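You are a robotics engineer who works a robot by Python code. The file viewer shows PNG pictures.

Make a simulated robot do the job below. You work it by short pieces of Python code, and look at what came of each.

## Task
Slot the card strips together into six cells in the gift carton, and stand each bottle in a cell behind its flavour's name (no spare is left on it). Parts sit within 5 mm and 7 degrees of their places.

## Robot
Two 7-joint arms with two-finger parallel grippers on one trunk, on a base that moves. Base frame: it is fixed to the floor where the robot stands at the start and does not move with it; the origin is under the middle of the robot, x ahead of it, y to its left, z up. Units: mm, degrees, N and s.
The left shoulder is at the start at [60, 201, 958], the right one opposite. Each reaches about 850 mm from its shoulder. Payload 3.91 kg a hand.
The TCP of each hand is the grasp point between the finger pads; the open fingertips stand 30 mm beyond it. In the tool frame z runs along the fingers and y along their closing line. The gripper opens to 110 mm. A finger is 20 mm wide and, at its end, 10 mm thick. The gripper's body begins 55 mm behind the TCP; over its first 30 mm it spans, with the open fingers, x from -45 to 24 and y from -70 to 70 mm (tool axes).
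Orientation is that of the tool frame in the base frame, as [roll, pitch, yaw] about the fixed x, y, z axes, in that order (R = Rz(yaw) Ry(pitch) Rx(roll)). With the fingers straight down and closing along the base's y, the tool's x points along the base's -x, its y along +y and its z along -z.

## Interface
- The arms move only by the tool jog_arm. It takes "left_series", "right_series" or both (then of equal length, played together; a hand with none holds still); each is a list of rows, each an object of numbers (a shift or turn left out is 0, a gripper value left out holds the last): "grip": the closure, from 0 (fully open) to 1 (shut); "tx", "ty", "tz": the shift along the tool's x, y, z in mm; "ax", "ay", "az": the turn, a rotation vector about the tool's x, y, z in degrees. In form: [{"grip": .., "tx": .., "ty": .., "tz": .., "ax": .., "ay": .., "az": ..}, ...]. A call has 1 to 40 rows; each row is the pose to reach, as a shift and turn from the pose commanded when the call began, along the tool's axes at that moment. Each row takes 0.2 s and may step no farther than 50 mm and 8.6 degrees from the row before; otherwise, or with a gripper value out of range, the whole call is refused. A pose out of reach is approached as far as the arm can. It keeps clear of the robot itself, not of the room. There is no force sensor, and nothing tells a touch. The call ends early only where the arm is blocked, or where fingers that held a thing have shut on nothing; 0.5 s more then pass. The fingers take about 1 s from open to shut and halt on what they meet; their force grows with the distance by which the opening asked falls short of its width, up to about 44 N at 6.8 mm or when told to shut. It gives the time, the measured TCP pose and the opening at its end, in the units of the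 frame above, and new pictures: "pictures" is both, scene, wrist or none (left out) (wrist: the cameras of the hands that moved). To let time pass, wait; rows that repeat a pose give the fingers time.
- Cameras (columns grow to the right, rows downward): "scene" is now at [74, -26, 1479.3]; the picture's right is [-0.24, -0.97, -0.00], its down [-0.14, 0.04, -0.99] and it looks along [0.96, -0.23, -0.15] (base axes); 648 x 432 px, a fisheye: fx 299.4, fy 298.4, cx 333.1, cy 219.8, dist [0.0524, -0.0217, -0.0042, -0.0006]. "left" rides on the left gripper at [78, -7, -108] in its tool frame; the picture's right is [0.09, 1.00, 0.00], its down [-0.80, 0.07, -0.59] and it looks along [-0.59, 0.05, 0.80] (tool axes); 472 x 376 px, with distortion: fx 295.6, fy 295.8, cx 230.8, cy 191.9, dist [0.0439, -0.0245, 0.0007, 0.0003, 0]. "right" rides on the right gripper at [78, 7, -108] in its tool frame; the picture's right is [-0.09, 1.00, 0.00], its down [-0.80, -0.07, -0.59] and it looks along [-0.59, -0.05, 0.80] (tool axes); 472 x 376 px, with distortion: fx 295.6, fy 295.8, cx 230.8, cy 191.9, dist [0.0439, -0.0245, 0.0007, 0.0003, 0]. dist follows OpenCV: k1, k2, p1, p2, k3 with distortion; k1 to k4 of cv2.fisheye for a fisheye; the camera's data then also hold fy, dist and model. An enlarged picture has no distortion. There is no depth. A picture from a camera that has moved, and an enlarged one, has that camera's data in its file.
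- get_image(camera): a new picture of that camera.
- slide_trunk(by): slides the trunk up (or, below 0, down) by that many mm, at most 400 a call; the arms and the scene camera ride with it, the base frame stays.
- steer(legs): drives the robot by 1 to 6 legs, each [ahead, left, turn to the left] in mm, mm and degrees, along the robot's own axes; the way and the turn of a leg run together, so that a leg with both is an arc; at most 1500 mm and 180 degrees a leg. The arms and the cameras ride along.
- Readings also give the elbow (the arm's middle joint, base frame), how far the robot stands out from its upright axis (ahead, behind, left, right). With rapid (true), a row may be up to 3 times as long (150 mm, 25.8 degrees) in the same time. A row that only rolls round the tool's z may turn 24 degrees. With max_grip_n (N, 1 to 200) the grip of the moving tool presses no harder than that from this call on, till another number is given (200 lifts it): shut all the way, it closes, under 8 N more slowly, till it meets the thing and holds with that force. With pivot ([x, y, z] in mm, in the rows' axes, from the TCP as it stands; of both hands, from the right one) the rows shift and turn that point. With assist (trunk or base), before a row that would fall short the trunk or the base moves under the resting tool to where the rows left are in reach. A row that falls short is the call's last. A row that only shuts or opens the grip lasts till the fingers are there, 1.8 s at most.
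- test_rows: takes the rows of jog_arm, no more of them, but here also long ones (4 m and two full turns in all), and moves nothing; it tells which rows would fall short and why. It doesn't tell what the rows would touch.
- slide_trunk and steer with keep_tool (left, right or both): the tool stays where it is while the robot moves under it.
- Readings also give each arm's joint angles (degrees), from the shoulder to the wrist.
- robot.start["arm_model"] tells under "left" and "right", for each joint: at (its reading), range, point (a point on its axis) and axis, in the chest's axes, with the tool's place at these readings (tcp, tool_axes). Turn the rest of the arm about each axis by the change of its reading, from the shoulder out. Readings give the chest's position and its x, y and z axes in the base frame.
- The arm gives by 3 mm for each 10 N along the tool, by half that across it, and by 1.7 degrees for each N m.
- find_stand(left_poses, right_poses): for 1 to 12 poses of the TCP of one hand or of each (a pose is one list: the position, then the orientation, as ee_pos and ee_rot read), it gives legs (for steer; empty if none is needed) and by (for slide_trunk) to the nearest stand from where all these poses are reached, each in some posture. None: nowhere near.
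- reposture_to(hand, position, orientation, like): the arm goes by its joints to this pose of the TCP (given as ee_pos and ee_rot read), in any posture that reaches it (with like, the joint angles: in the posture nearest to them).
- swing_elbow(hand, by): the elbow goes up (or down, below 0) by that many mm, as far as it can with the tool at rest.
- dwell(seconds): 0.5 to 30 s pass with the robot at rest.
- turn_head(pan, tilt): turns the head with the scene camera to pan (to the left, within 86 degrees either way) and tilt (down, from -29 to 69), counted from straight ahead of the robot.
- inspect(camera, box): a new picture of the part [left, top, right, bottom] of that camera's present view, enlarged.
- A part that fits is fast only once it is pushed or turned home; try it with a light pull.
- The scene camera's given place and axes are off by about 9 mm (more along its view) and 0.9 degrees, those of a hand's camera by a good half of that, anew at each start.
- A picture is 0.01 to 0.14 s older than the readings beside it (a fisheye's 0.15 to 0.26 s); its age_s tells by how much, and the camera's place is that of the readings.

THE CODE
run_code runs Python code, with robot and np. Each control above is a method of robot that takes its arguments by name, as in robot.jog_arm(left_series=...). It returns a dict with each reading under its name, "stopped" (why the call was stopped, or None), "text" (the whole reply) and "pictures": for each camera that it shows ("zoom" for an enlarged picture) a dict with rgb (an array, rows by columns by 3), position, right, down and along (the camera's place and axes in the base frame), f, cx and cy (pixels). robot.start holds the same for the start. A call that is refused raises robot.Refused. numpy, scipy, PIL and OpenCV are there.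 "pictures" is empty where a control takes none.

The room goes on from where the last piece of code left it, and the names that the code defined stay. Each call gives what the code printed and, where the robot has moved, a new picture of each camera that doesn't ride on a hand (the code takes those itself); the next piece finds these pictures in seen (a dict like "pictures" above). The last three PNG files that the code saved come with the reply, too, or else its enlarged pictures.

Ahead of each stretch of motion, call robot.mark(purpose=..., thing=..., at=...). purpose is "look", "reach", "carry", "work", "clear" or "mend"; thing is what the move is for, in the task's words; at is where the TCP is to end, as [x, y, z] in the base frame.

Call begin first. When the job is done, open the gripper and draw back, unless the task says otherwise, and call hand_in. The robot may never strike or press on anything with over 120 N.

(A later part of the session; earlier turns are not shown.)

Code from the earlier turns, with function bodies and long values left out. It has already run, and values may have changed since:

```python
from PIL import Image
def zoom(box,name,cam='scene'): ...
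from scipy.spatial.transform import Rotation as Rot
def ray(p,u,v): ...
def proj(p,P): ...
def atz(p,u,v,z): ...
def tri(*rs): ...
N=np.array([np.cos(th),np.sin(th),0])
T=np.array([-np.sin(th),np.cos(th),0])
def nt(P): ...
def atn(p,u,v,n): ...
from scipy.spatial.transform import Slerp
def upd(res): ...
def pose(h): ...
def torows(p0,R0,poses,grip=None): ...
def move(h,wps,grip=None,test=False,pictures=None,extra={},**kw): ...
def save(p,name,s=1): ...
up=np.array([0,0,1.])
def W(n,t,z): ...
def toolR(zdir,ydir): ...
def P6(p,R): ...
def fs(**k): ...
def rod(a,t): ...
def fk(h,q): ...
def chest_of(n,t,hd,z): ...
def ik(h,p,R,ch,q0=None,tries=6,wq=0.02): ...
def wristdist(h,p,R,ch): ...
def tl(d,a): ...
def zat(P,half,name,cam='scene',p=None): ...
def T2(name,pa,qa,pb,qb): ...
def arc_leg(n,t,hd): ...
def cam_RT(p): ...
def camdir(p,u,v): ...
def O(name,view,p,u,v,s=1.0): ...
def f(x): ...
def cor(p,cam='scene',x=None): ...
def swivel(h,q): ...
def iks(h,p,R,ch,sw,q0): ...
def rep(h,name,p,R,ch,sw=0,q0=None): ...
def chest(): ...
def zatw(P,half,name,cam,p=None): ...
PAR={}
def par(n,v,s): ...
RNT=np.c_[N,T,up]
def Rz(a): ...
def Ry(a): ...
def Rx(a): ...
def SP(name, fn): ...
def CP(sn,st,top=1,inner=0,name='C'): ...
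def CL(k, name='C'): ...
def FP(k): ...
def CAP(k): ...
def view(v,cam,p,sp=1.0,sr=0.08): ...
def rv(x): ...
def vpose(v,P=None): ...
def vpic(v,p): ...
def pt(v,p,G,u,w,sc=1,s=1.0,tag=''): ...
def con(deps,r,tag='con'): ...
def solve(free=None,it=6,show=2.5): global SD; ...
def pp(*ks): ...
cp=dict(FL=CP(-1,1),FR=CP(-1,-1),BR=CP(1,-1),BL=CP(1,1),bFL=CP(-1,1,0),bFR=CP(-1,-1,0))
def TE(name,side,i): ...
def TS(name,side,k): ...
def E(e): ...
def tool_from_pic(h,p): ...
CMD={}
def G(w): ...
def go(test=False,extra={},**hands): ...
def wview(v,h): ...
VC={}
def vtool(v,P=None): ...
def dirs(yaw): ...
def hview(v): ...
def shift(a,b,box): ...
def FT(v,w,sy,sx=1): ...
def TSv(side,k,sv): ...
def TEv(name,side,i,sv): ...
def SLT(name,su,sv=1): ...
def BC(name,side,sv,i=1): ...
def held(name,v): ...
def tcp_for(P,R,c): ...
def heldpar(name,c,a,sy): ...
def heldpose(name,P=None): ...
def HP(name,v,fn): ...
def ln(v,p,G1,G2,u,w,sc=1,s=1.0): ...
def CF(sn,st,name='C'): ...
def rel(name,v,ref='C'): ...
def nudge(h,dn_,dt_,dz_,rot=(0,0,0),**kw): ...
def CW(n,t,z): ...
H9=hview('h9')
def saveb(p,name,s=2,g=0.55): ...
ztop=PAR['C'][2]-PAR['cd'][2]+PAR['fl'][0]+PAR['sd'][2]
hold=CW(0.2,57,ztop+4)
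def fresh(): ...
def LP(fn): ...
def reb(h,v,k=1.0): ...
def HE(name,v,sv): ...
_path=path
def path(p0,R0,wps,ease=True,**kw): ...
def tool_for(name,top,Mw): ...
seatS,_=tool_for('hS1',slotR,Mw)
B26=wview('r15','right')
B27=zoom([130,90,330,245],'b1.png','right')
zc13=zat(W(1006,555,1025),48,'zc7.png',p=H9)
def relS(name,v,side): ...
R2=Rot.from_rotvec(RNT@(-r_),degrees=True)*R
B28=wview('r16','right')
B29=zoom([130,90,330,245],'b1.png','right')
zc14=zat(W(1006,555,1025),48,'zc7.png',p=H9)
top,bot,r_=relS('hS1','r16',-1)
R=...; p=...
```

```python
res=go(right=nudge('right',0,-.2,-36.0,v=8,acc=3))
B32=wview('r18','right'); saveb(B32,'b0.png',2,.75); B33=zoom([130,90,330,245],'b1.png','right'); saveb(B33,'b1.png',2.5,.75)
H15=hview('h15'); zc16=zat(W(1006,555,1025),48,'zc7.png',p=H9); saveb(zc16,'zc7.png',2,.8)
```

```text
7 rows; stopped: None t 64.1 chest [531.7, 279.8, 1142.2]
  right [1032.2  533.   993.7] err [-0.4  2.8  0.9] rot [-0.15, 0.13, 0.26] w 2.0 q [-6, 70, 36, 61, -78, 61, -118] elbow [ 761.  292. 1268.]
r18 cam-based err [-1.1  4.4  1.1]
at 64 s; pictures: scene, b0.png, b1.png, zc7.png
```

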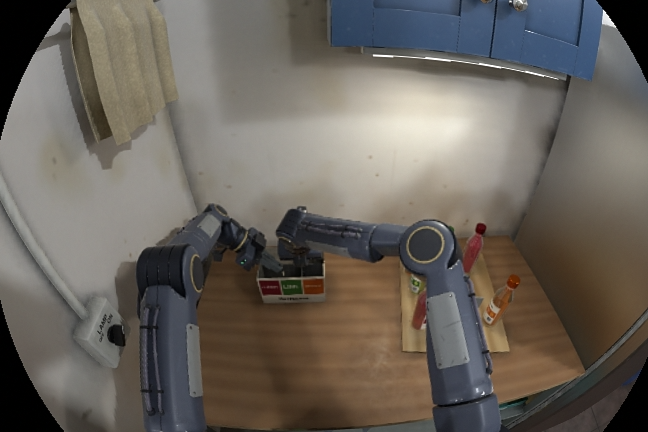

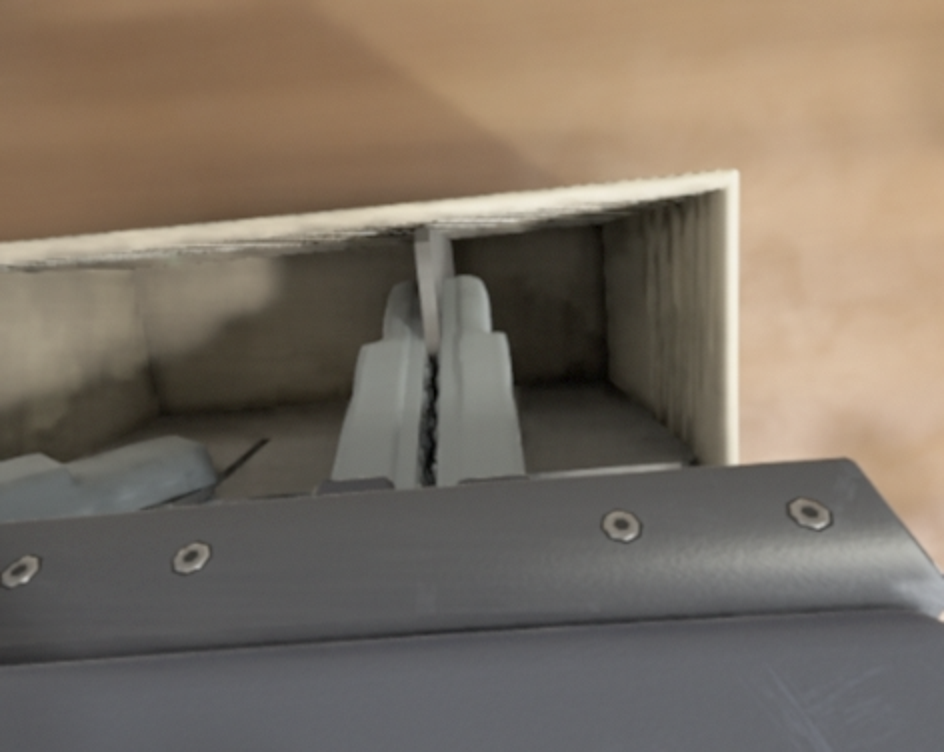

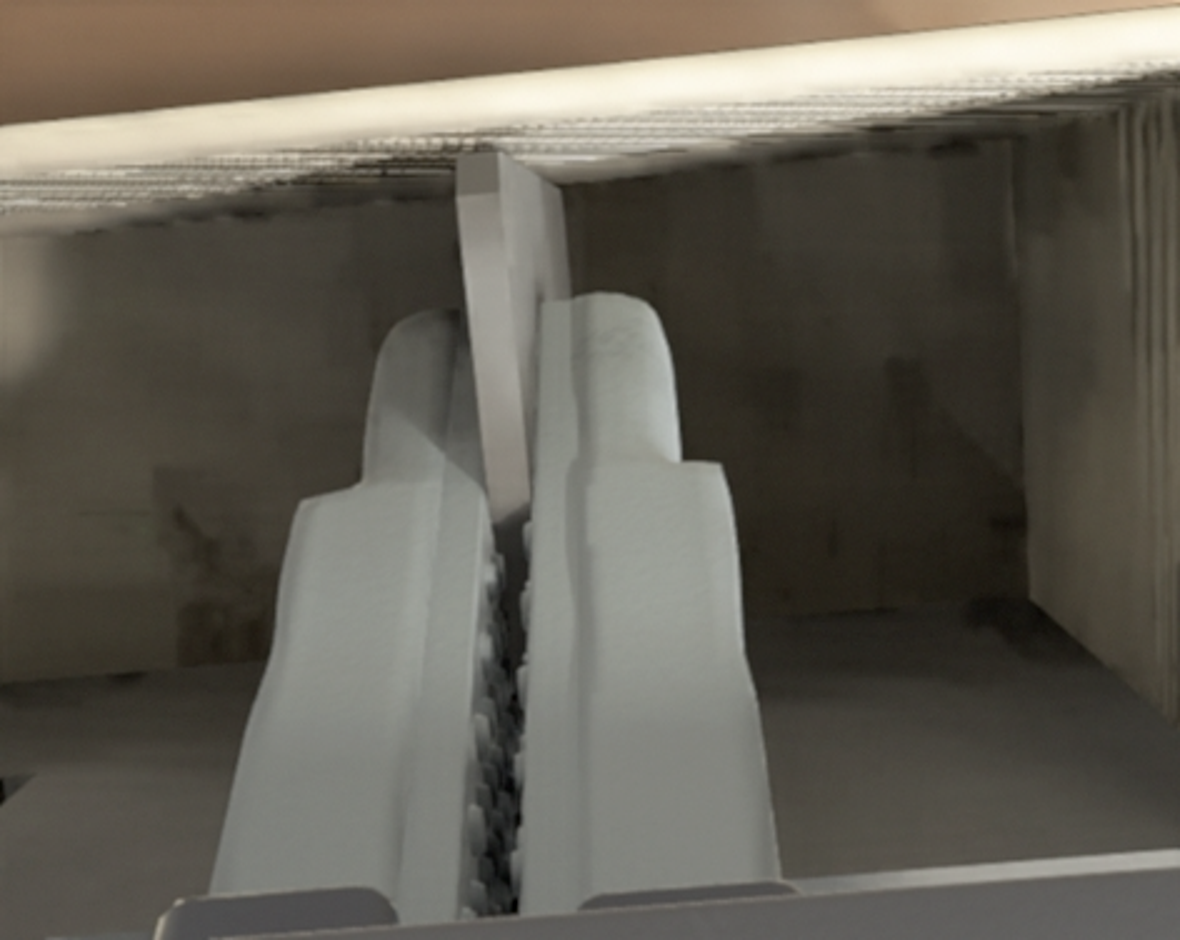

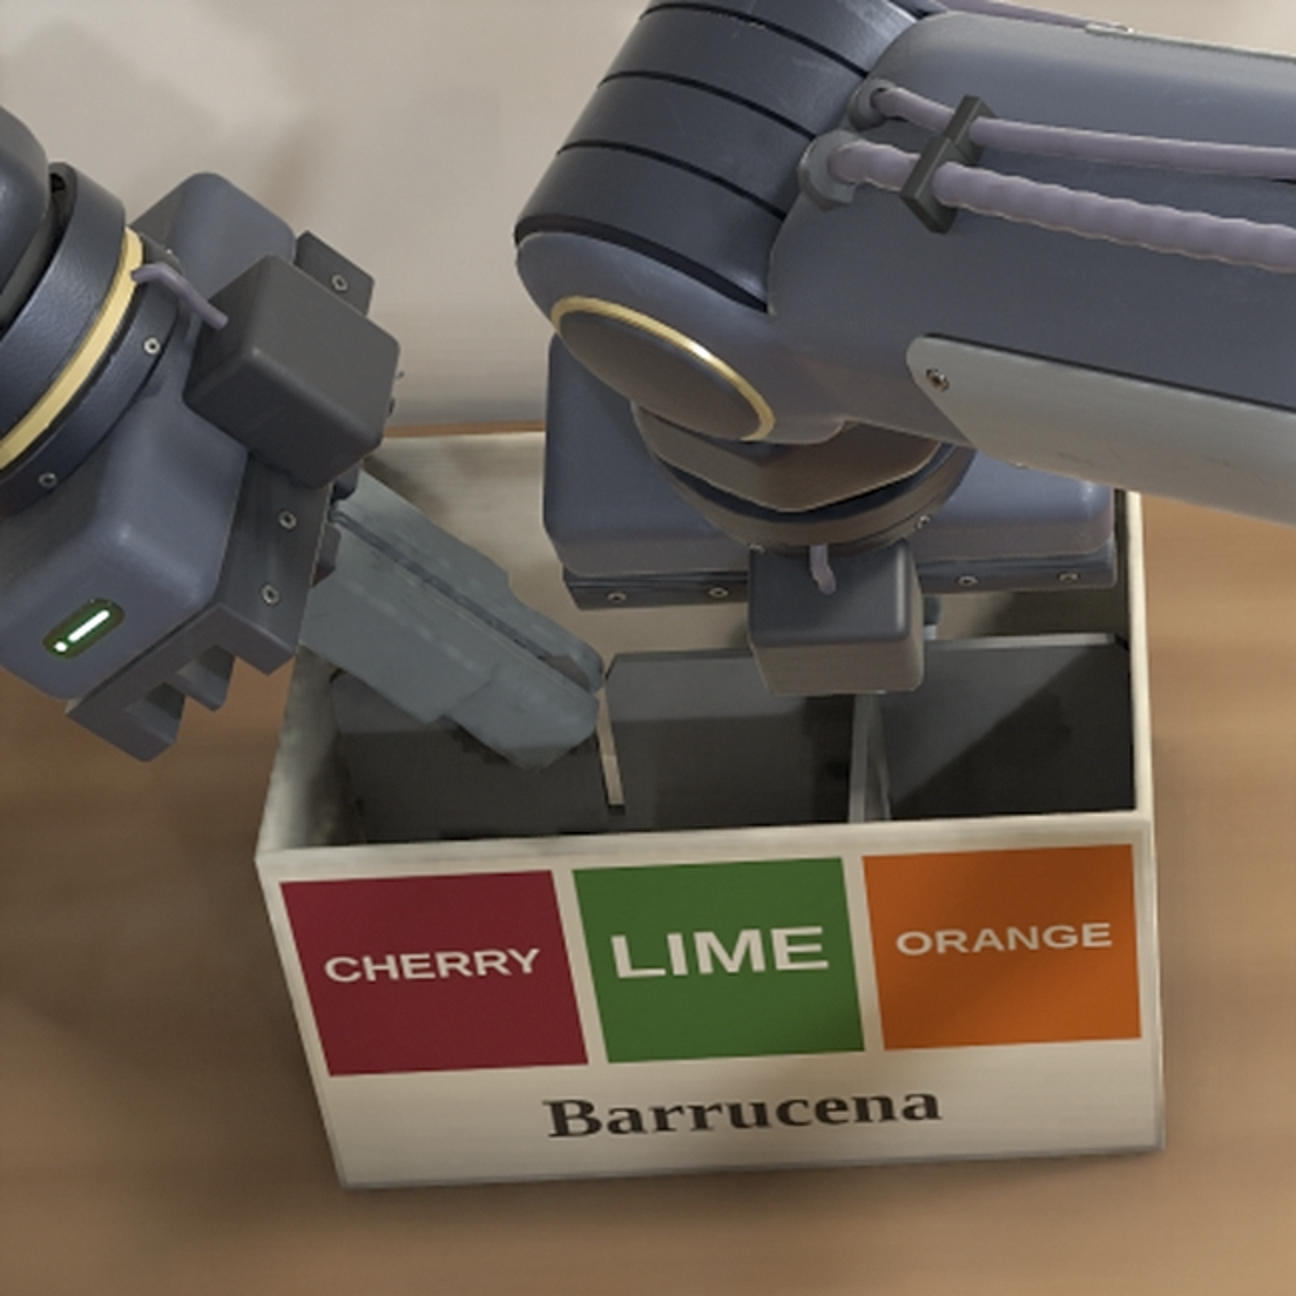

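```python
pt('r18',B32,cp['BR'],739,169,2,1.5);ln('r18',B32,cp['BR'],cp['BL'],1,241,2,1.5);ln('r18',B32,cp['BR'],cp['FR'],739,460,2,1.5);pt('r18',B32,LP(lambda d:(d[3]/2,-d[0]/2+d[4],0)),691,461,2,2);pt('r18',B32,LP(lambda d:(d[3]/2,d[6]/2,-d[8])),266,439,2,1.5)
ln('r18',B33,LP(lambda d:(d[3]/2,0,0)),LP(lambda d:(d[3]/2,-80,0)),1178,850,2.5,2); pt('r18',B33,CF(1,-1),1012,137,2.5,4)
solve(); relS('hS1','r18',-1)
robot.mark(purpose="work",thing="first short card strip",at=seatS.tolist())
def quick(name):
    p_=zoom([290,60,400,235],name,'right'); return p_
Q0=quick('q0.png')
res=go(right=nudge('right',0,0,-3,v=2,acc=2,ease=False)); Q1=quick('q1.png')
res=go(right=nudge('right',0,0,7.5,v=4,acc=3)); Q2=quick('q2.png')
Image.fromarray(np.hstack([(255*(q['rgb'][:,100:400]/255.)**.7).astype(np.uint8) for q in(Q0,Q1,Q2)])).resize((1800,752),Image.BICUBIC).save('q.png')
zc17=zat(W(1006,555,1025),48,'zc7.png',p=H9); saveb(zc17,'zc7.png',2,.8)
```

```text
cost 227.1 for 473 obs []
top [-0.12, 0.45, -0.16] bottom [0.23, -0.07, -94.42] rot [-0.32, -0.21, 0.14] tool-cmd [-1.3  2.2  1.2]
2 rows; stopped: None t 64.7 chest [531.7, 279.8, 1142.2]
  right [1032.1  532.8  993.7] err [-0.5  2.6  3.9] rot [0.12, 0.03, 0.38] w 2.0 q [-6, 69, 36, 62, -78, 61, -118] elbow [ 765.  291. 1267.]
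4 rows; stopped: None t 65.9 chest [532.1, 279.8, 1142.1]
  right [1030.5  532.7  997.5] err [-2.1  2.5  0.2] rot [0.03, 0.03, 0.34] w 2.0 q [-6, 69, 36, 62, -77, 61, -118] elbow [ 760.  290. 1272.]
at 66 s; pictures: scene, q2.png, q.png, zc7.png
```

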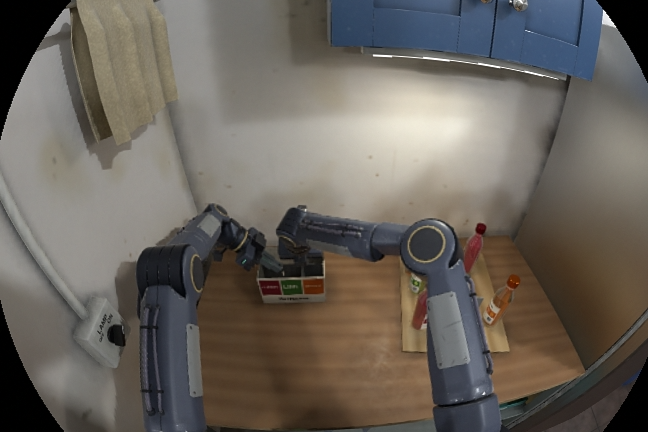

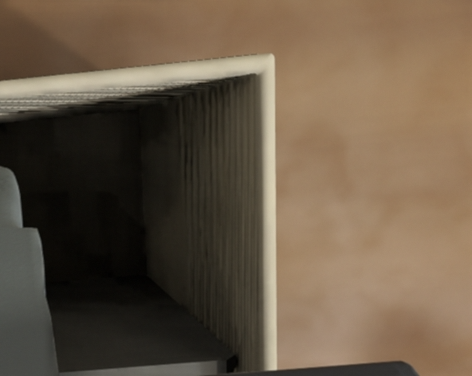

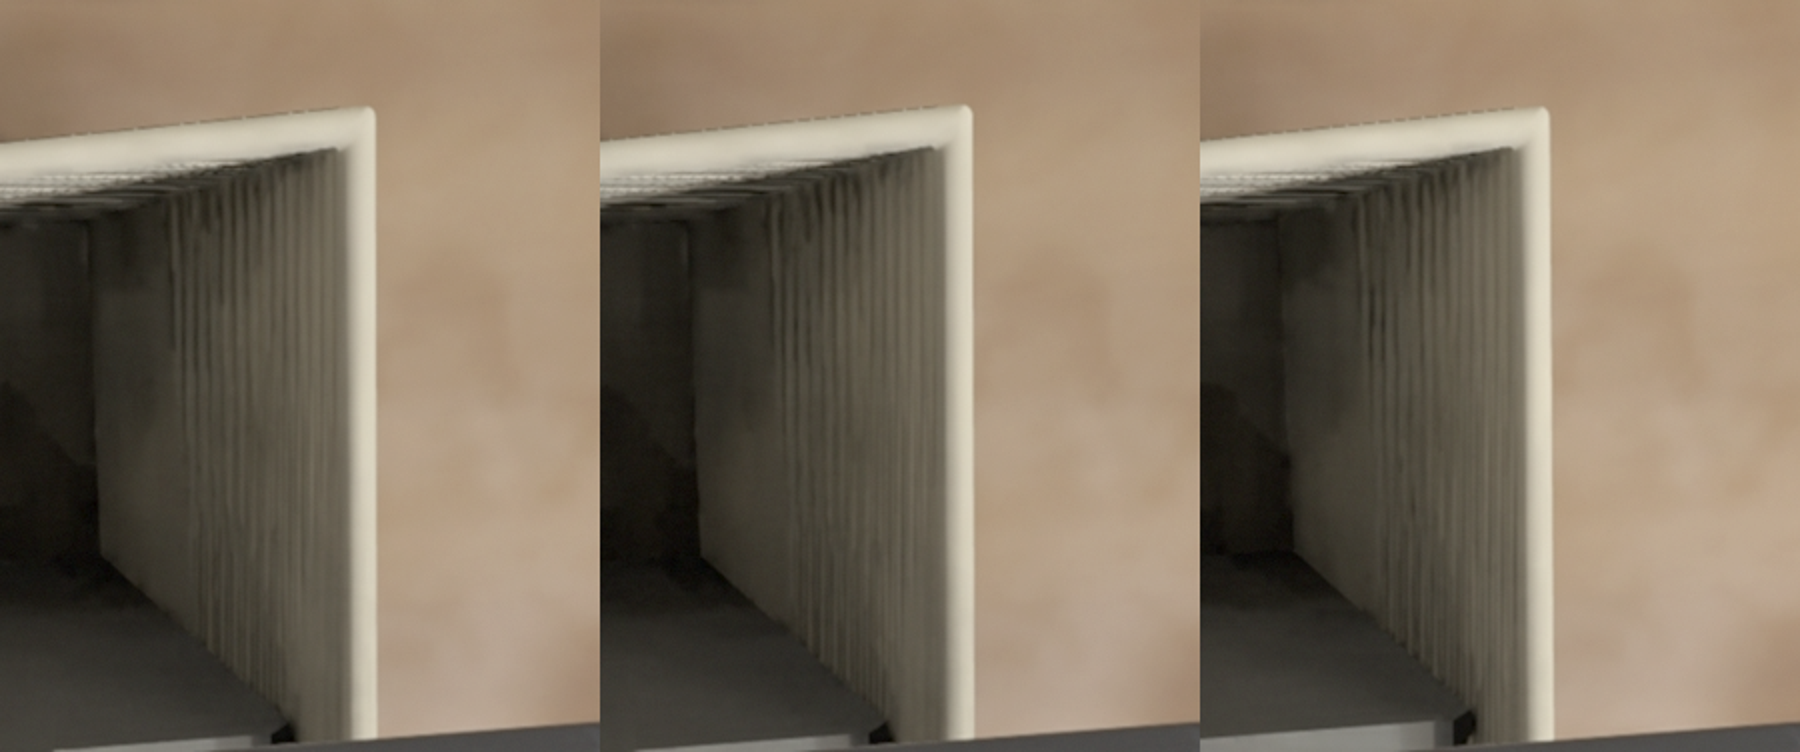

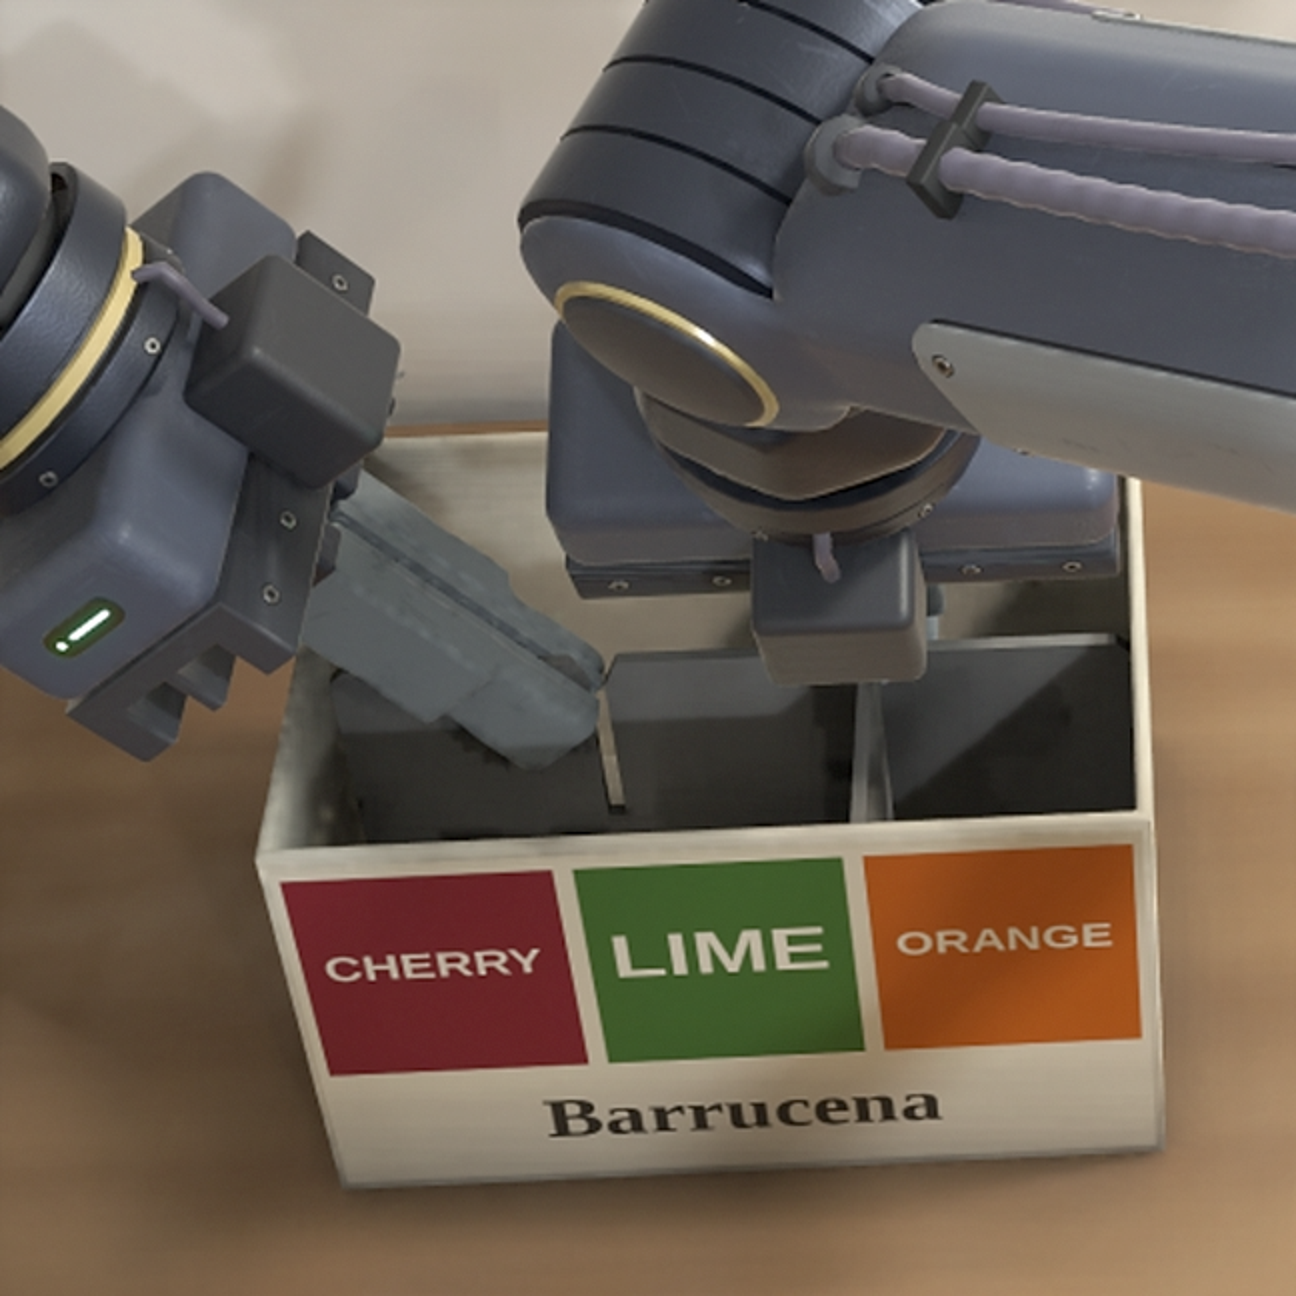

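```python
p,R=CMD['right']; seat_cmd=p-up*2.8
robot.mark(purpose="work",thing="first short card strip",at=seatS.tolist())
ps=_path(p,R,[(seat_cmd+up*97+T*.2,R,20)],acc=7)
ps+=_path(ps[-1][0],R,[(seat_cmd+up*82+T*.2,R,7),(seat_cmd+up*6,R,12),(seat_cmd-up*8,R,5)],acc=4,blend=2)
ps+=[(seat_cmd-up*8.3,R)]
res=upd(robot.jog_arm(right_series=torows(p,R,ps))); print(len(ps),res['stopped'],nt(pose('right')[0]))
if not res['stopped']:
    CMD['right']=ps[-1]; Q3=quick('q1.png')
    res=go(right=nudge('right',0,0,9.5,v=4,acc=3)); Q4=quick('q2.png')
    Image.fromarray(np.hstack([(255*(q['rgb'][:,100:400]/255.)**.7).astype(np.uint8) for q in(Q0,Q3,Q4)])).resize((1800,752),Image.BICUBIC).save('q.png')
    B34=zoom([130,90,330,245],'b1.png','right'); saveb(B34,'b1.png',2.5,.75)
    zc18=zat(W(1006,555,1025),48,'zc7.png',p=H9); saveb(zc18,'zc7.png',2,.8)
else: print(res['text'])
```

```text
21 None [1031.7  531.9  994.8]
4 rows; stopped: None t 71.2 chest [530.5, 279.9, 1141.9]
  right [1032.1  531.9  994.1] err [-0.4  1.7 -1.6] rot [0.03, 0.03, 0.34] w 2.0 q [-6, 69, 36, 62, -77, 61, -118] elbow [ 761.  291. 1264.]
at 71 s; pictures: scene, q.png, b1.png, zc7.png
```

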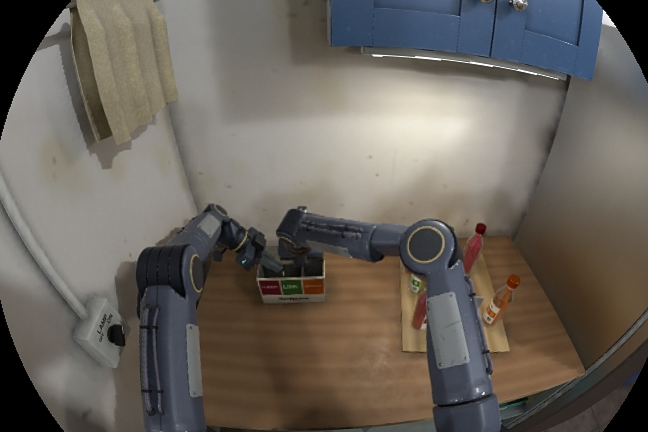

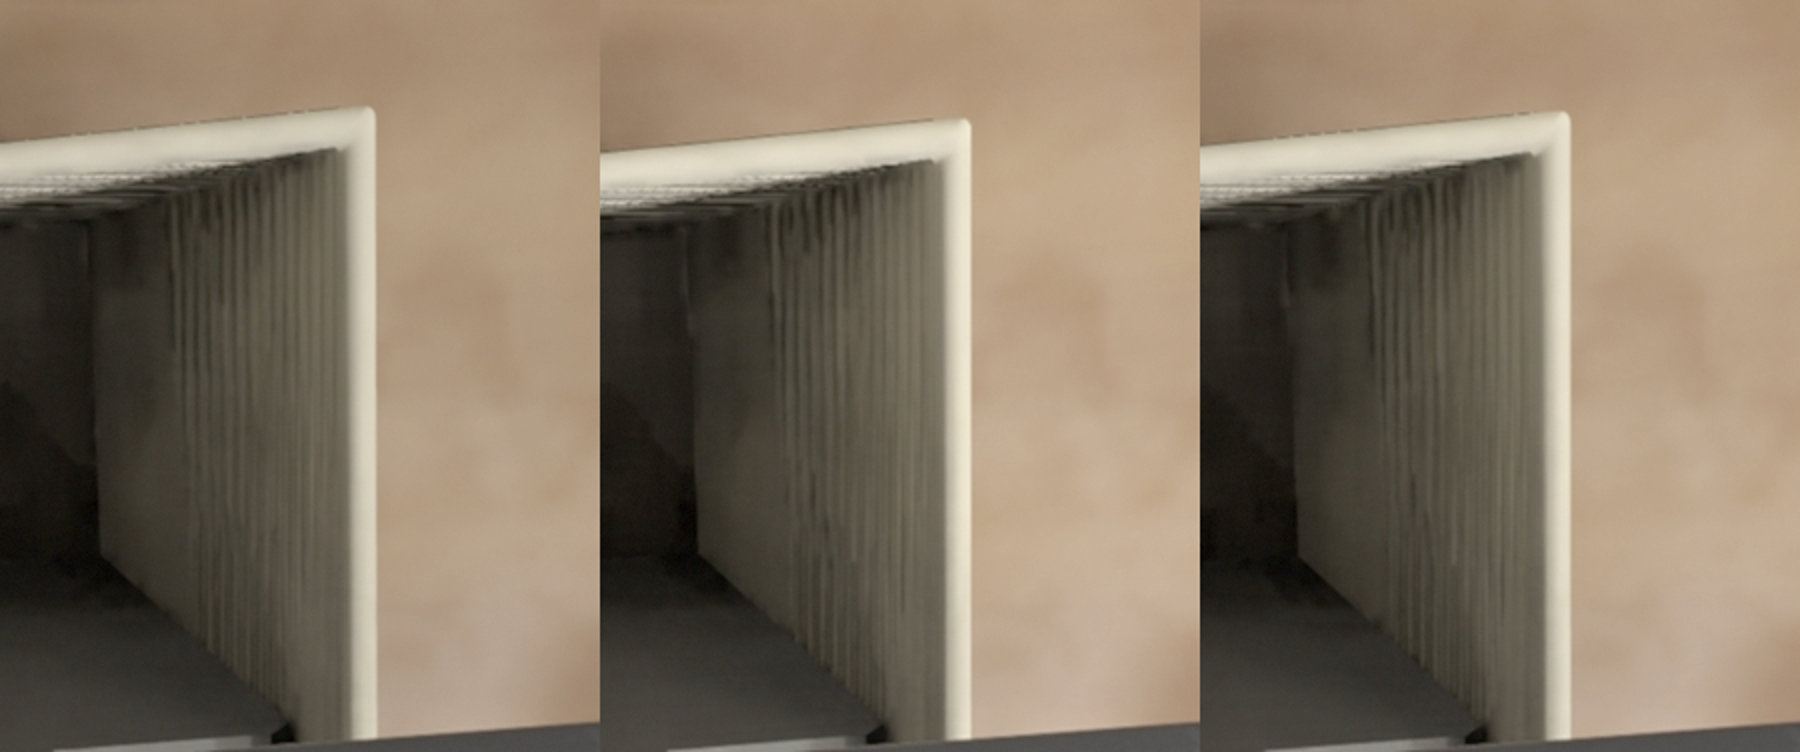

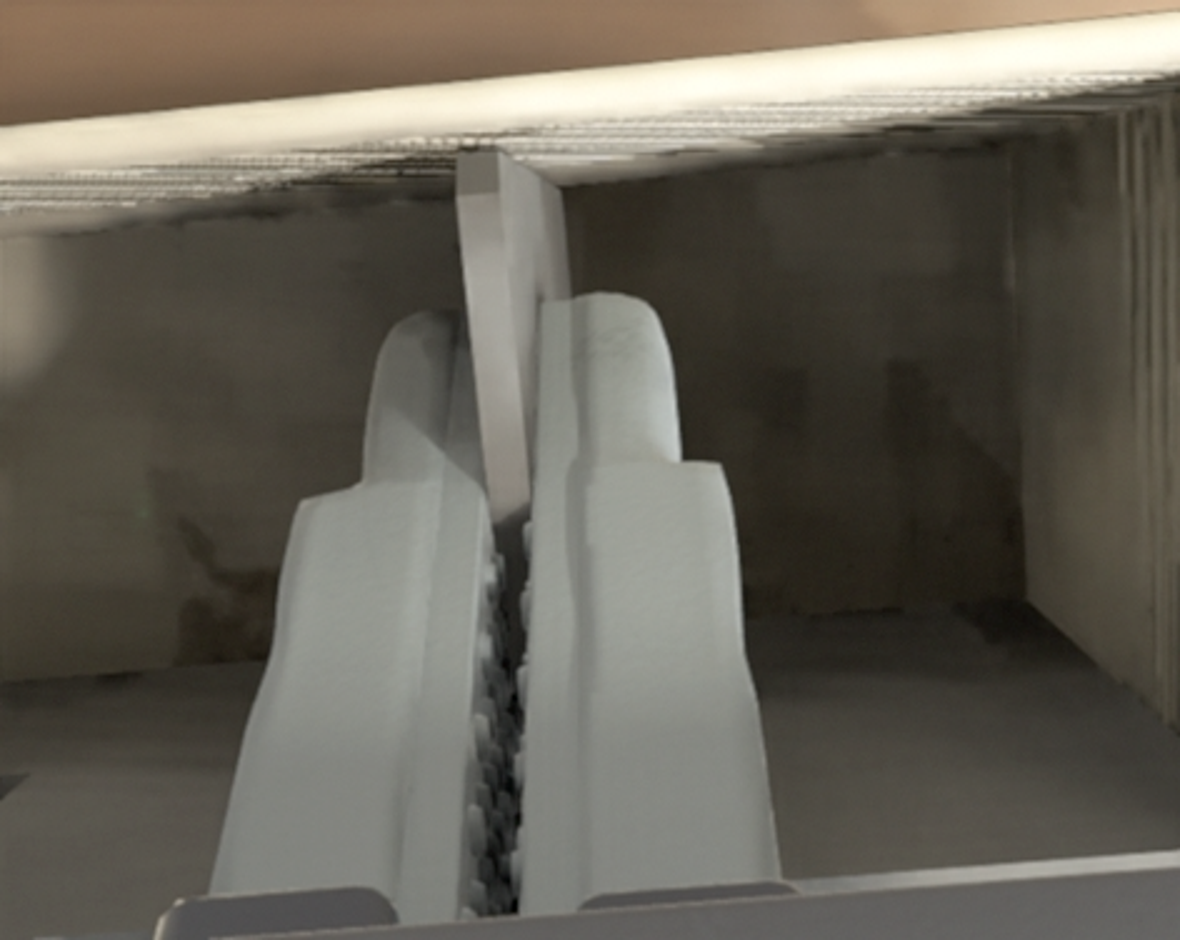

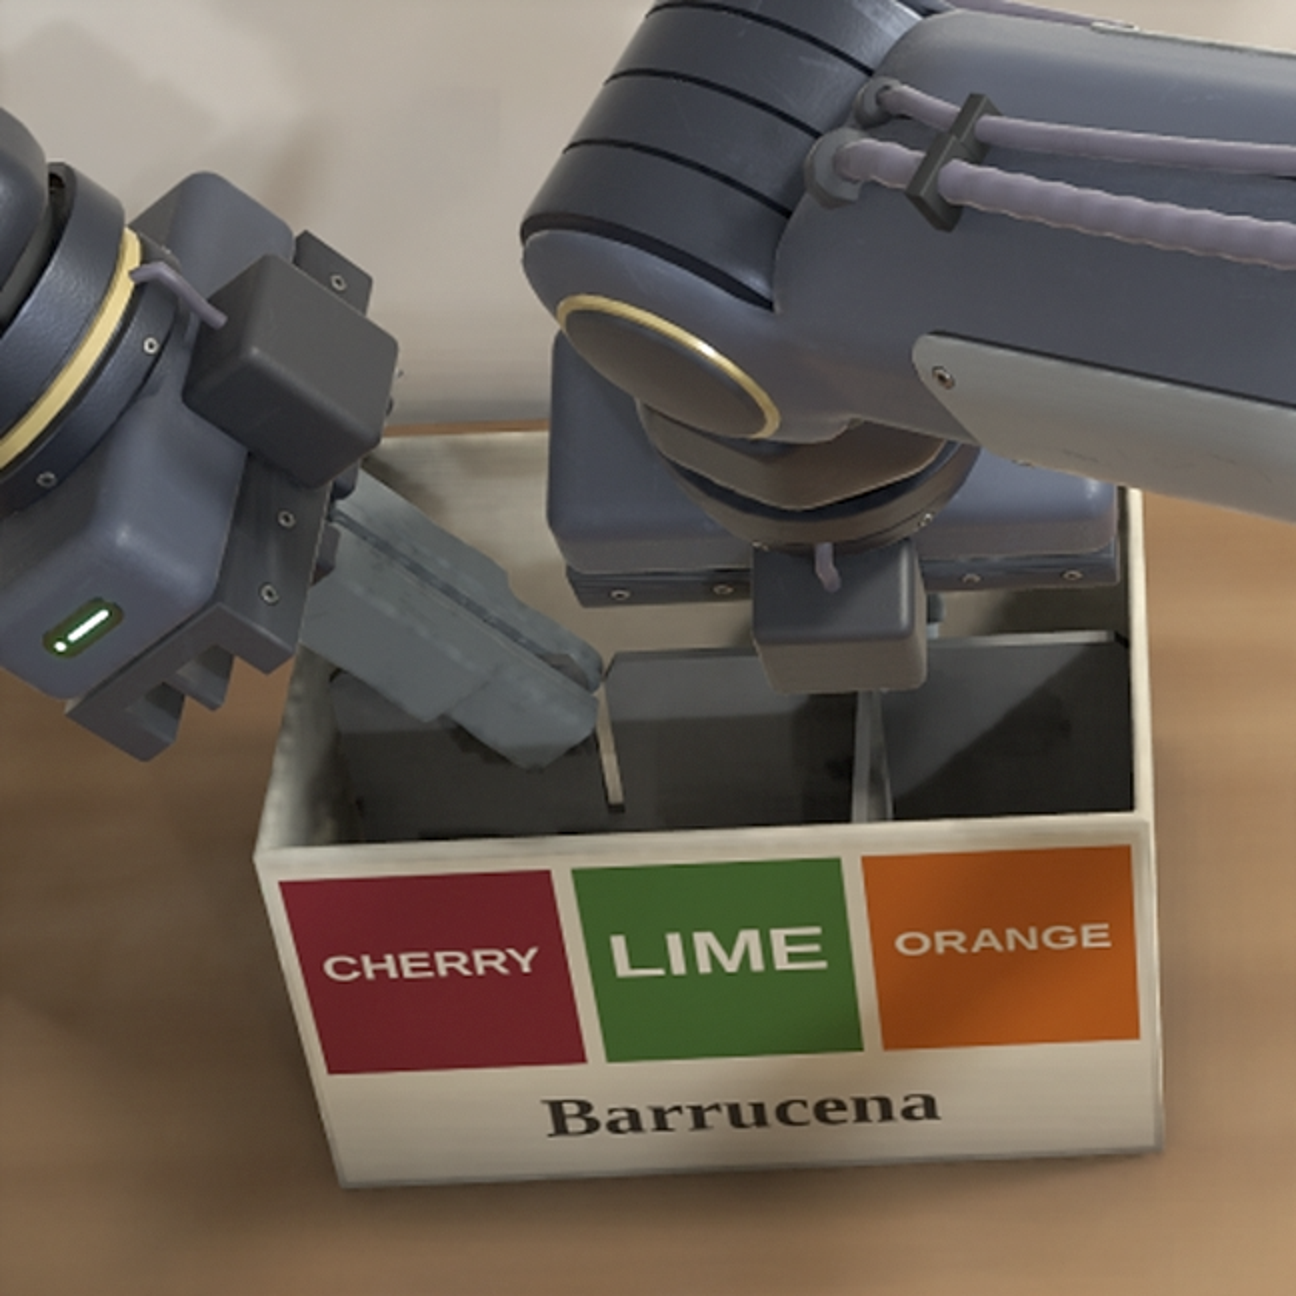

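```python
robot.mark(purpose="clear",thing="long card strip",at=hold.tolist())
res=upd(robot.jog_arm(left_series=[dict(grip=G(26))])); print(res['stopped'],res['left_width'])
zq0=zat(W(1006,555,1025),48,'q1.png',p=H9); Q5=quick('q1.png')
robot.mark(purpose="work",thing="first short card strip",at=seatS.tolist())
res=go(right=nudge('right',0,0,2,v=2,acc=3)); Q6=quick('q2.png')
Image.fromarray(np.hstack([(255*(q['rgb'][:,100:400]/255.)**.7).astype(np.uint8) for q in(Q4,Q5,Q6)])).resize((1800,752),Image.BICUBIC).save('q.png')
zq1=zat(W(1006,555,1025),48,'q1.png',p=H9)
Image.fromarray(np.vstack([(255*(q['rgb'][270:470,110:600]/255.)**.7).astype(np.uint8) for q in(zc18,zq0,zq1)])).resize((1225,1500),Image.BICUBIC).save('zc7.png')
```

```text
None 26.0
2 rows; stopped: None t 72.9 chest [530.7, 279.9, 1142.1]
  right [1031.3  531.6  996.6] err [-1.3  1.4 -1.1] rot [-0.15, 0.03, 0.26] w 2.0 q [-6, 69, 36, 62, -77, 61, -118] elbow [ 761.  293. 1269.]
at 73 s; pictures: scene, q.png, q1.png, zc7.png
```

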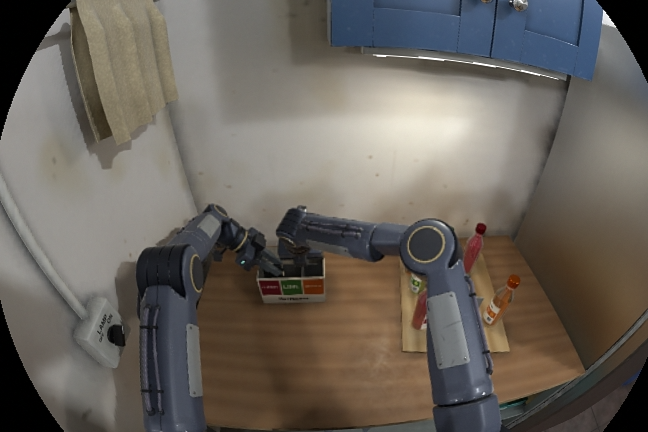

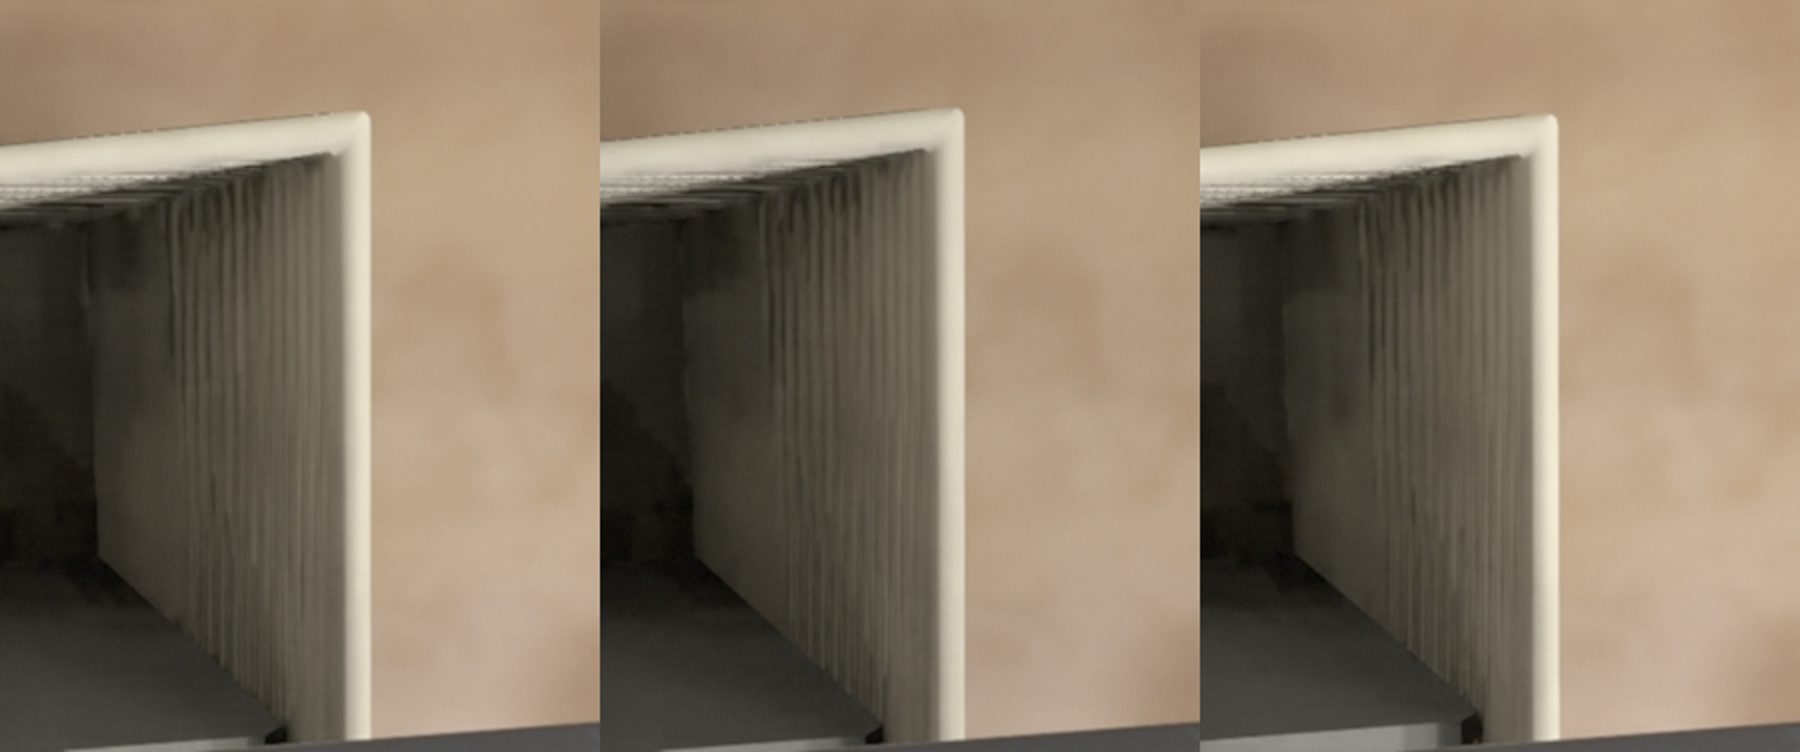

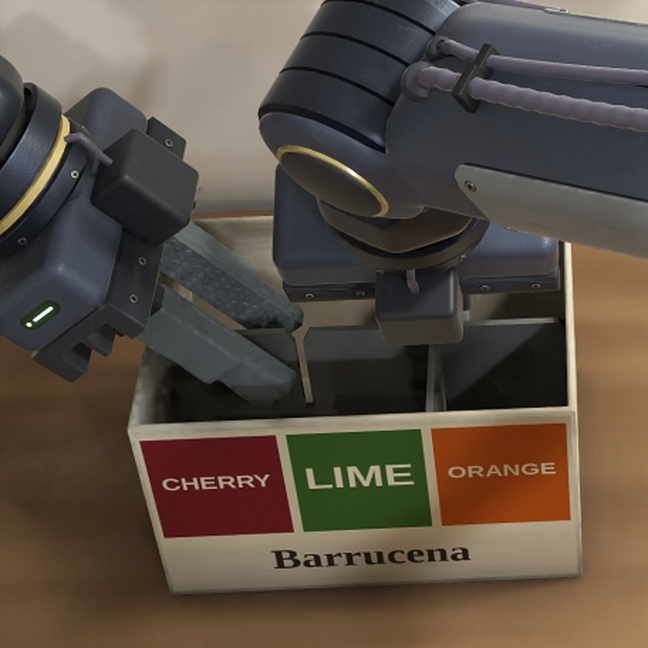

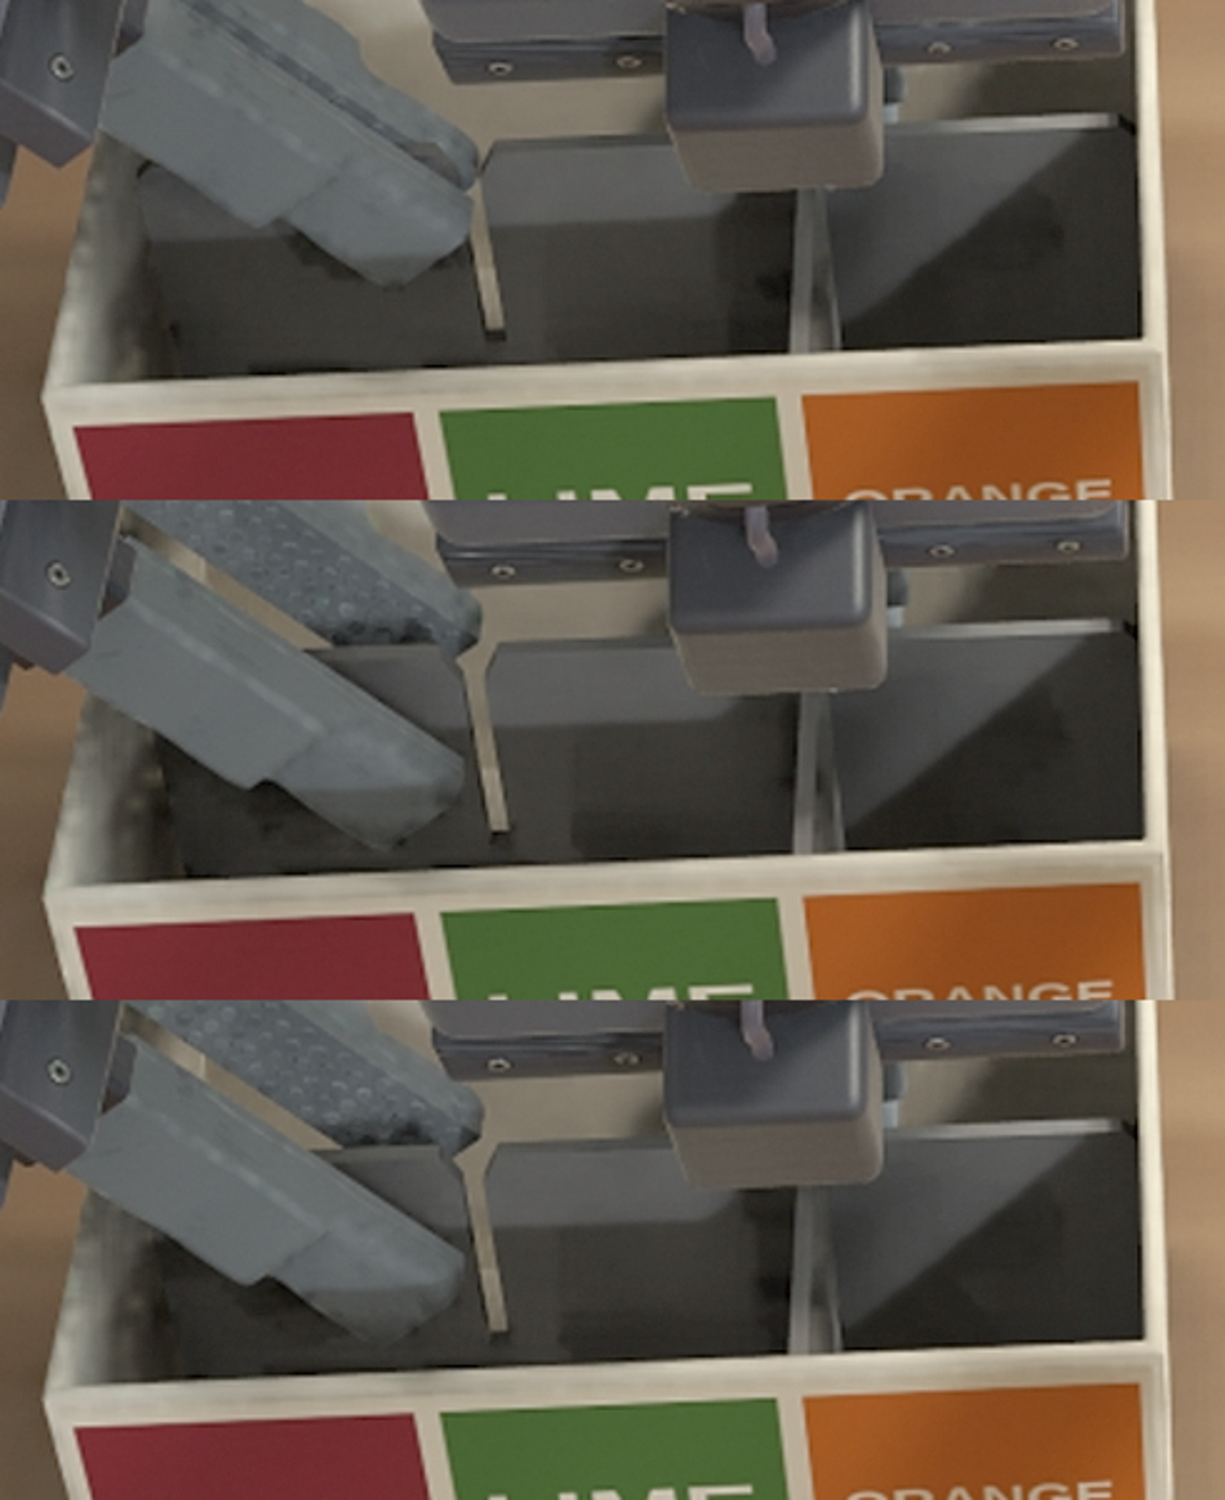

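```python
res=go(right=dict(wps=[(seat_cmd-up*1.0,CMD['right'][1],3)],acc=3,ease=False))
robot.mark(purpose="clear",thing="first short card strip",at=(seat_cmd+up*70).tolist())
res=upd(robot.jog_arm(right_series=[dict(grip=G(26))])); print(res['stopped'],res['right_width'])
Nr2,Tr2=dirs(PAR['s2'][3]); RS=toolR(tl(-Tr2,25),-Nr2); gS=RNT@PAR['s2'][:3]-22*Tr2-2*up
RS=Rot.from_rotvec(RNT@np.array([0,-.25,-.1]),degrees=True)*RS
p,R=CMD['right']; sl=Slerp([0,1],Rot.concatenate([R,RS]))
d=dict(wps=[(p+up*75,R,22),(W(955,350,1160),sl(.45)),(gS+up*150,RS),(gS+up*50,RS,25)],blend=[22,50,40],w=8.2)
pl,Rl=CMD['left']; park=W(785,665,1150); Rpark=toolR(tl(-T,20),N)
dl=dict(wps=[(CW(0,78,ztop+72),Rl,22),(park,Rpark)],blend=[22])
go(test=True,right=d,left=dl)
robot.mark(purpose="reach",thing="second short card strip",at=gS.tolist())
res=go(right=d,left=dl)
B35=wview('r19','right'); B36=zoom([170,95,350,225],'b1.png','right'); saveb(B36,'b1.png',2,.9)
H16=hview('h16'); zc19=zat(W(1006,560,990),46,'zc7.png',p=H9); saveb(zc19,'zc7.png',2,.8)
```

```text
2 rows; stopped: None t 73.6 chest [530.5, 279.9, 1142.1]
  right [1031.1  532.9  993.9] err [-1.5  2.7  0.4] rot [-0.15, 0.03, 0.26] w 2.0 q [-6, 69, 36, 62, -77, 61, -118] elbow [ 764.  291. 1268.]
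None 25.8
23 rows: every row is in reach
23 rows; stopped: None t 80.0 chest [529.4, 279.1, 1140.3]
  right [ 849.6   97.6 1051.8] err [ 0.6 -0.3 -0. ] rot [0.18, 0.13, -0.16] w 25.8 q [27, 28, 20, 96, -58, 72, -55] elbow [ 601.  120. 1399.]
  left [ 786.4  665.2 1150.4] err [1.4 0.2 0.4] rot [0.2, -0.0, 0.0] w 26.0 q [-39, 20, -41, 98, 13, 69, -100] elbow [ 494.  726. 1465.]
r19 cam-based err [-0.4  0.3 -0.5]
at 80 s; pictures: scene, b1.png, zc7.png
```

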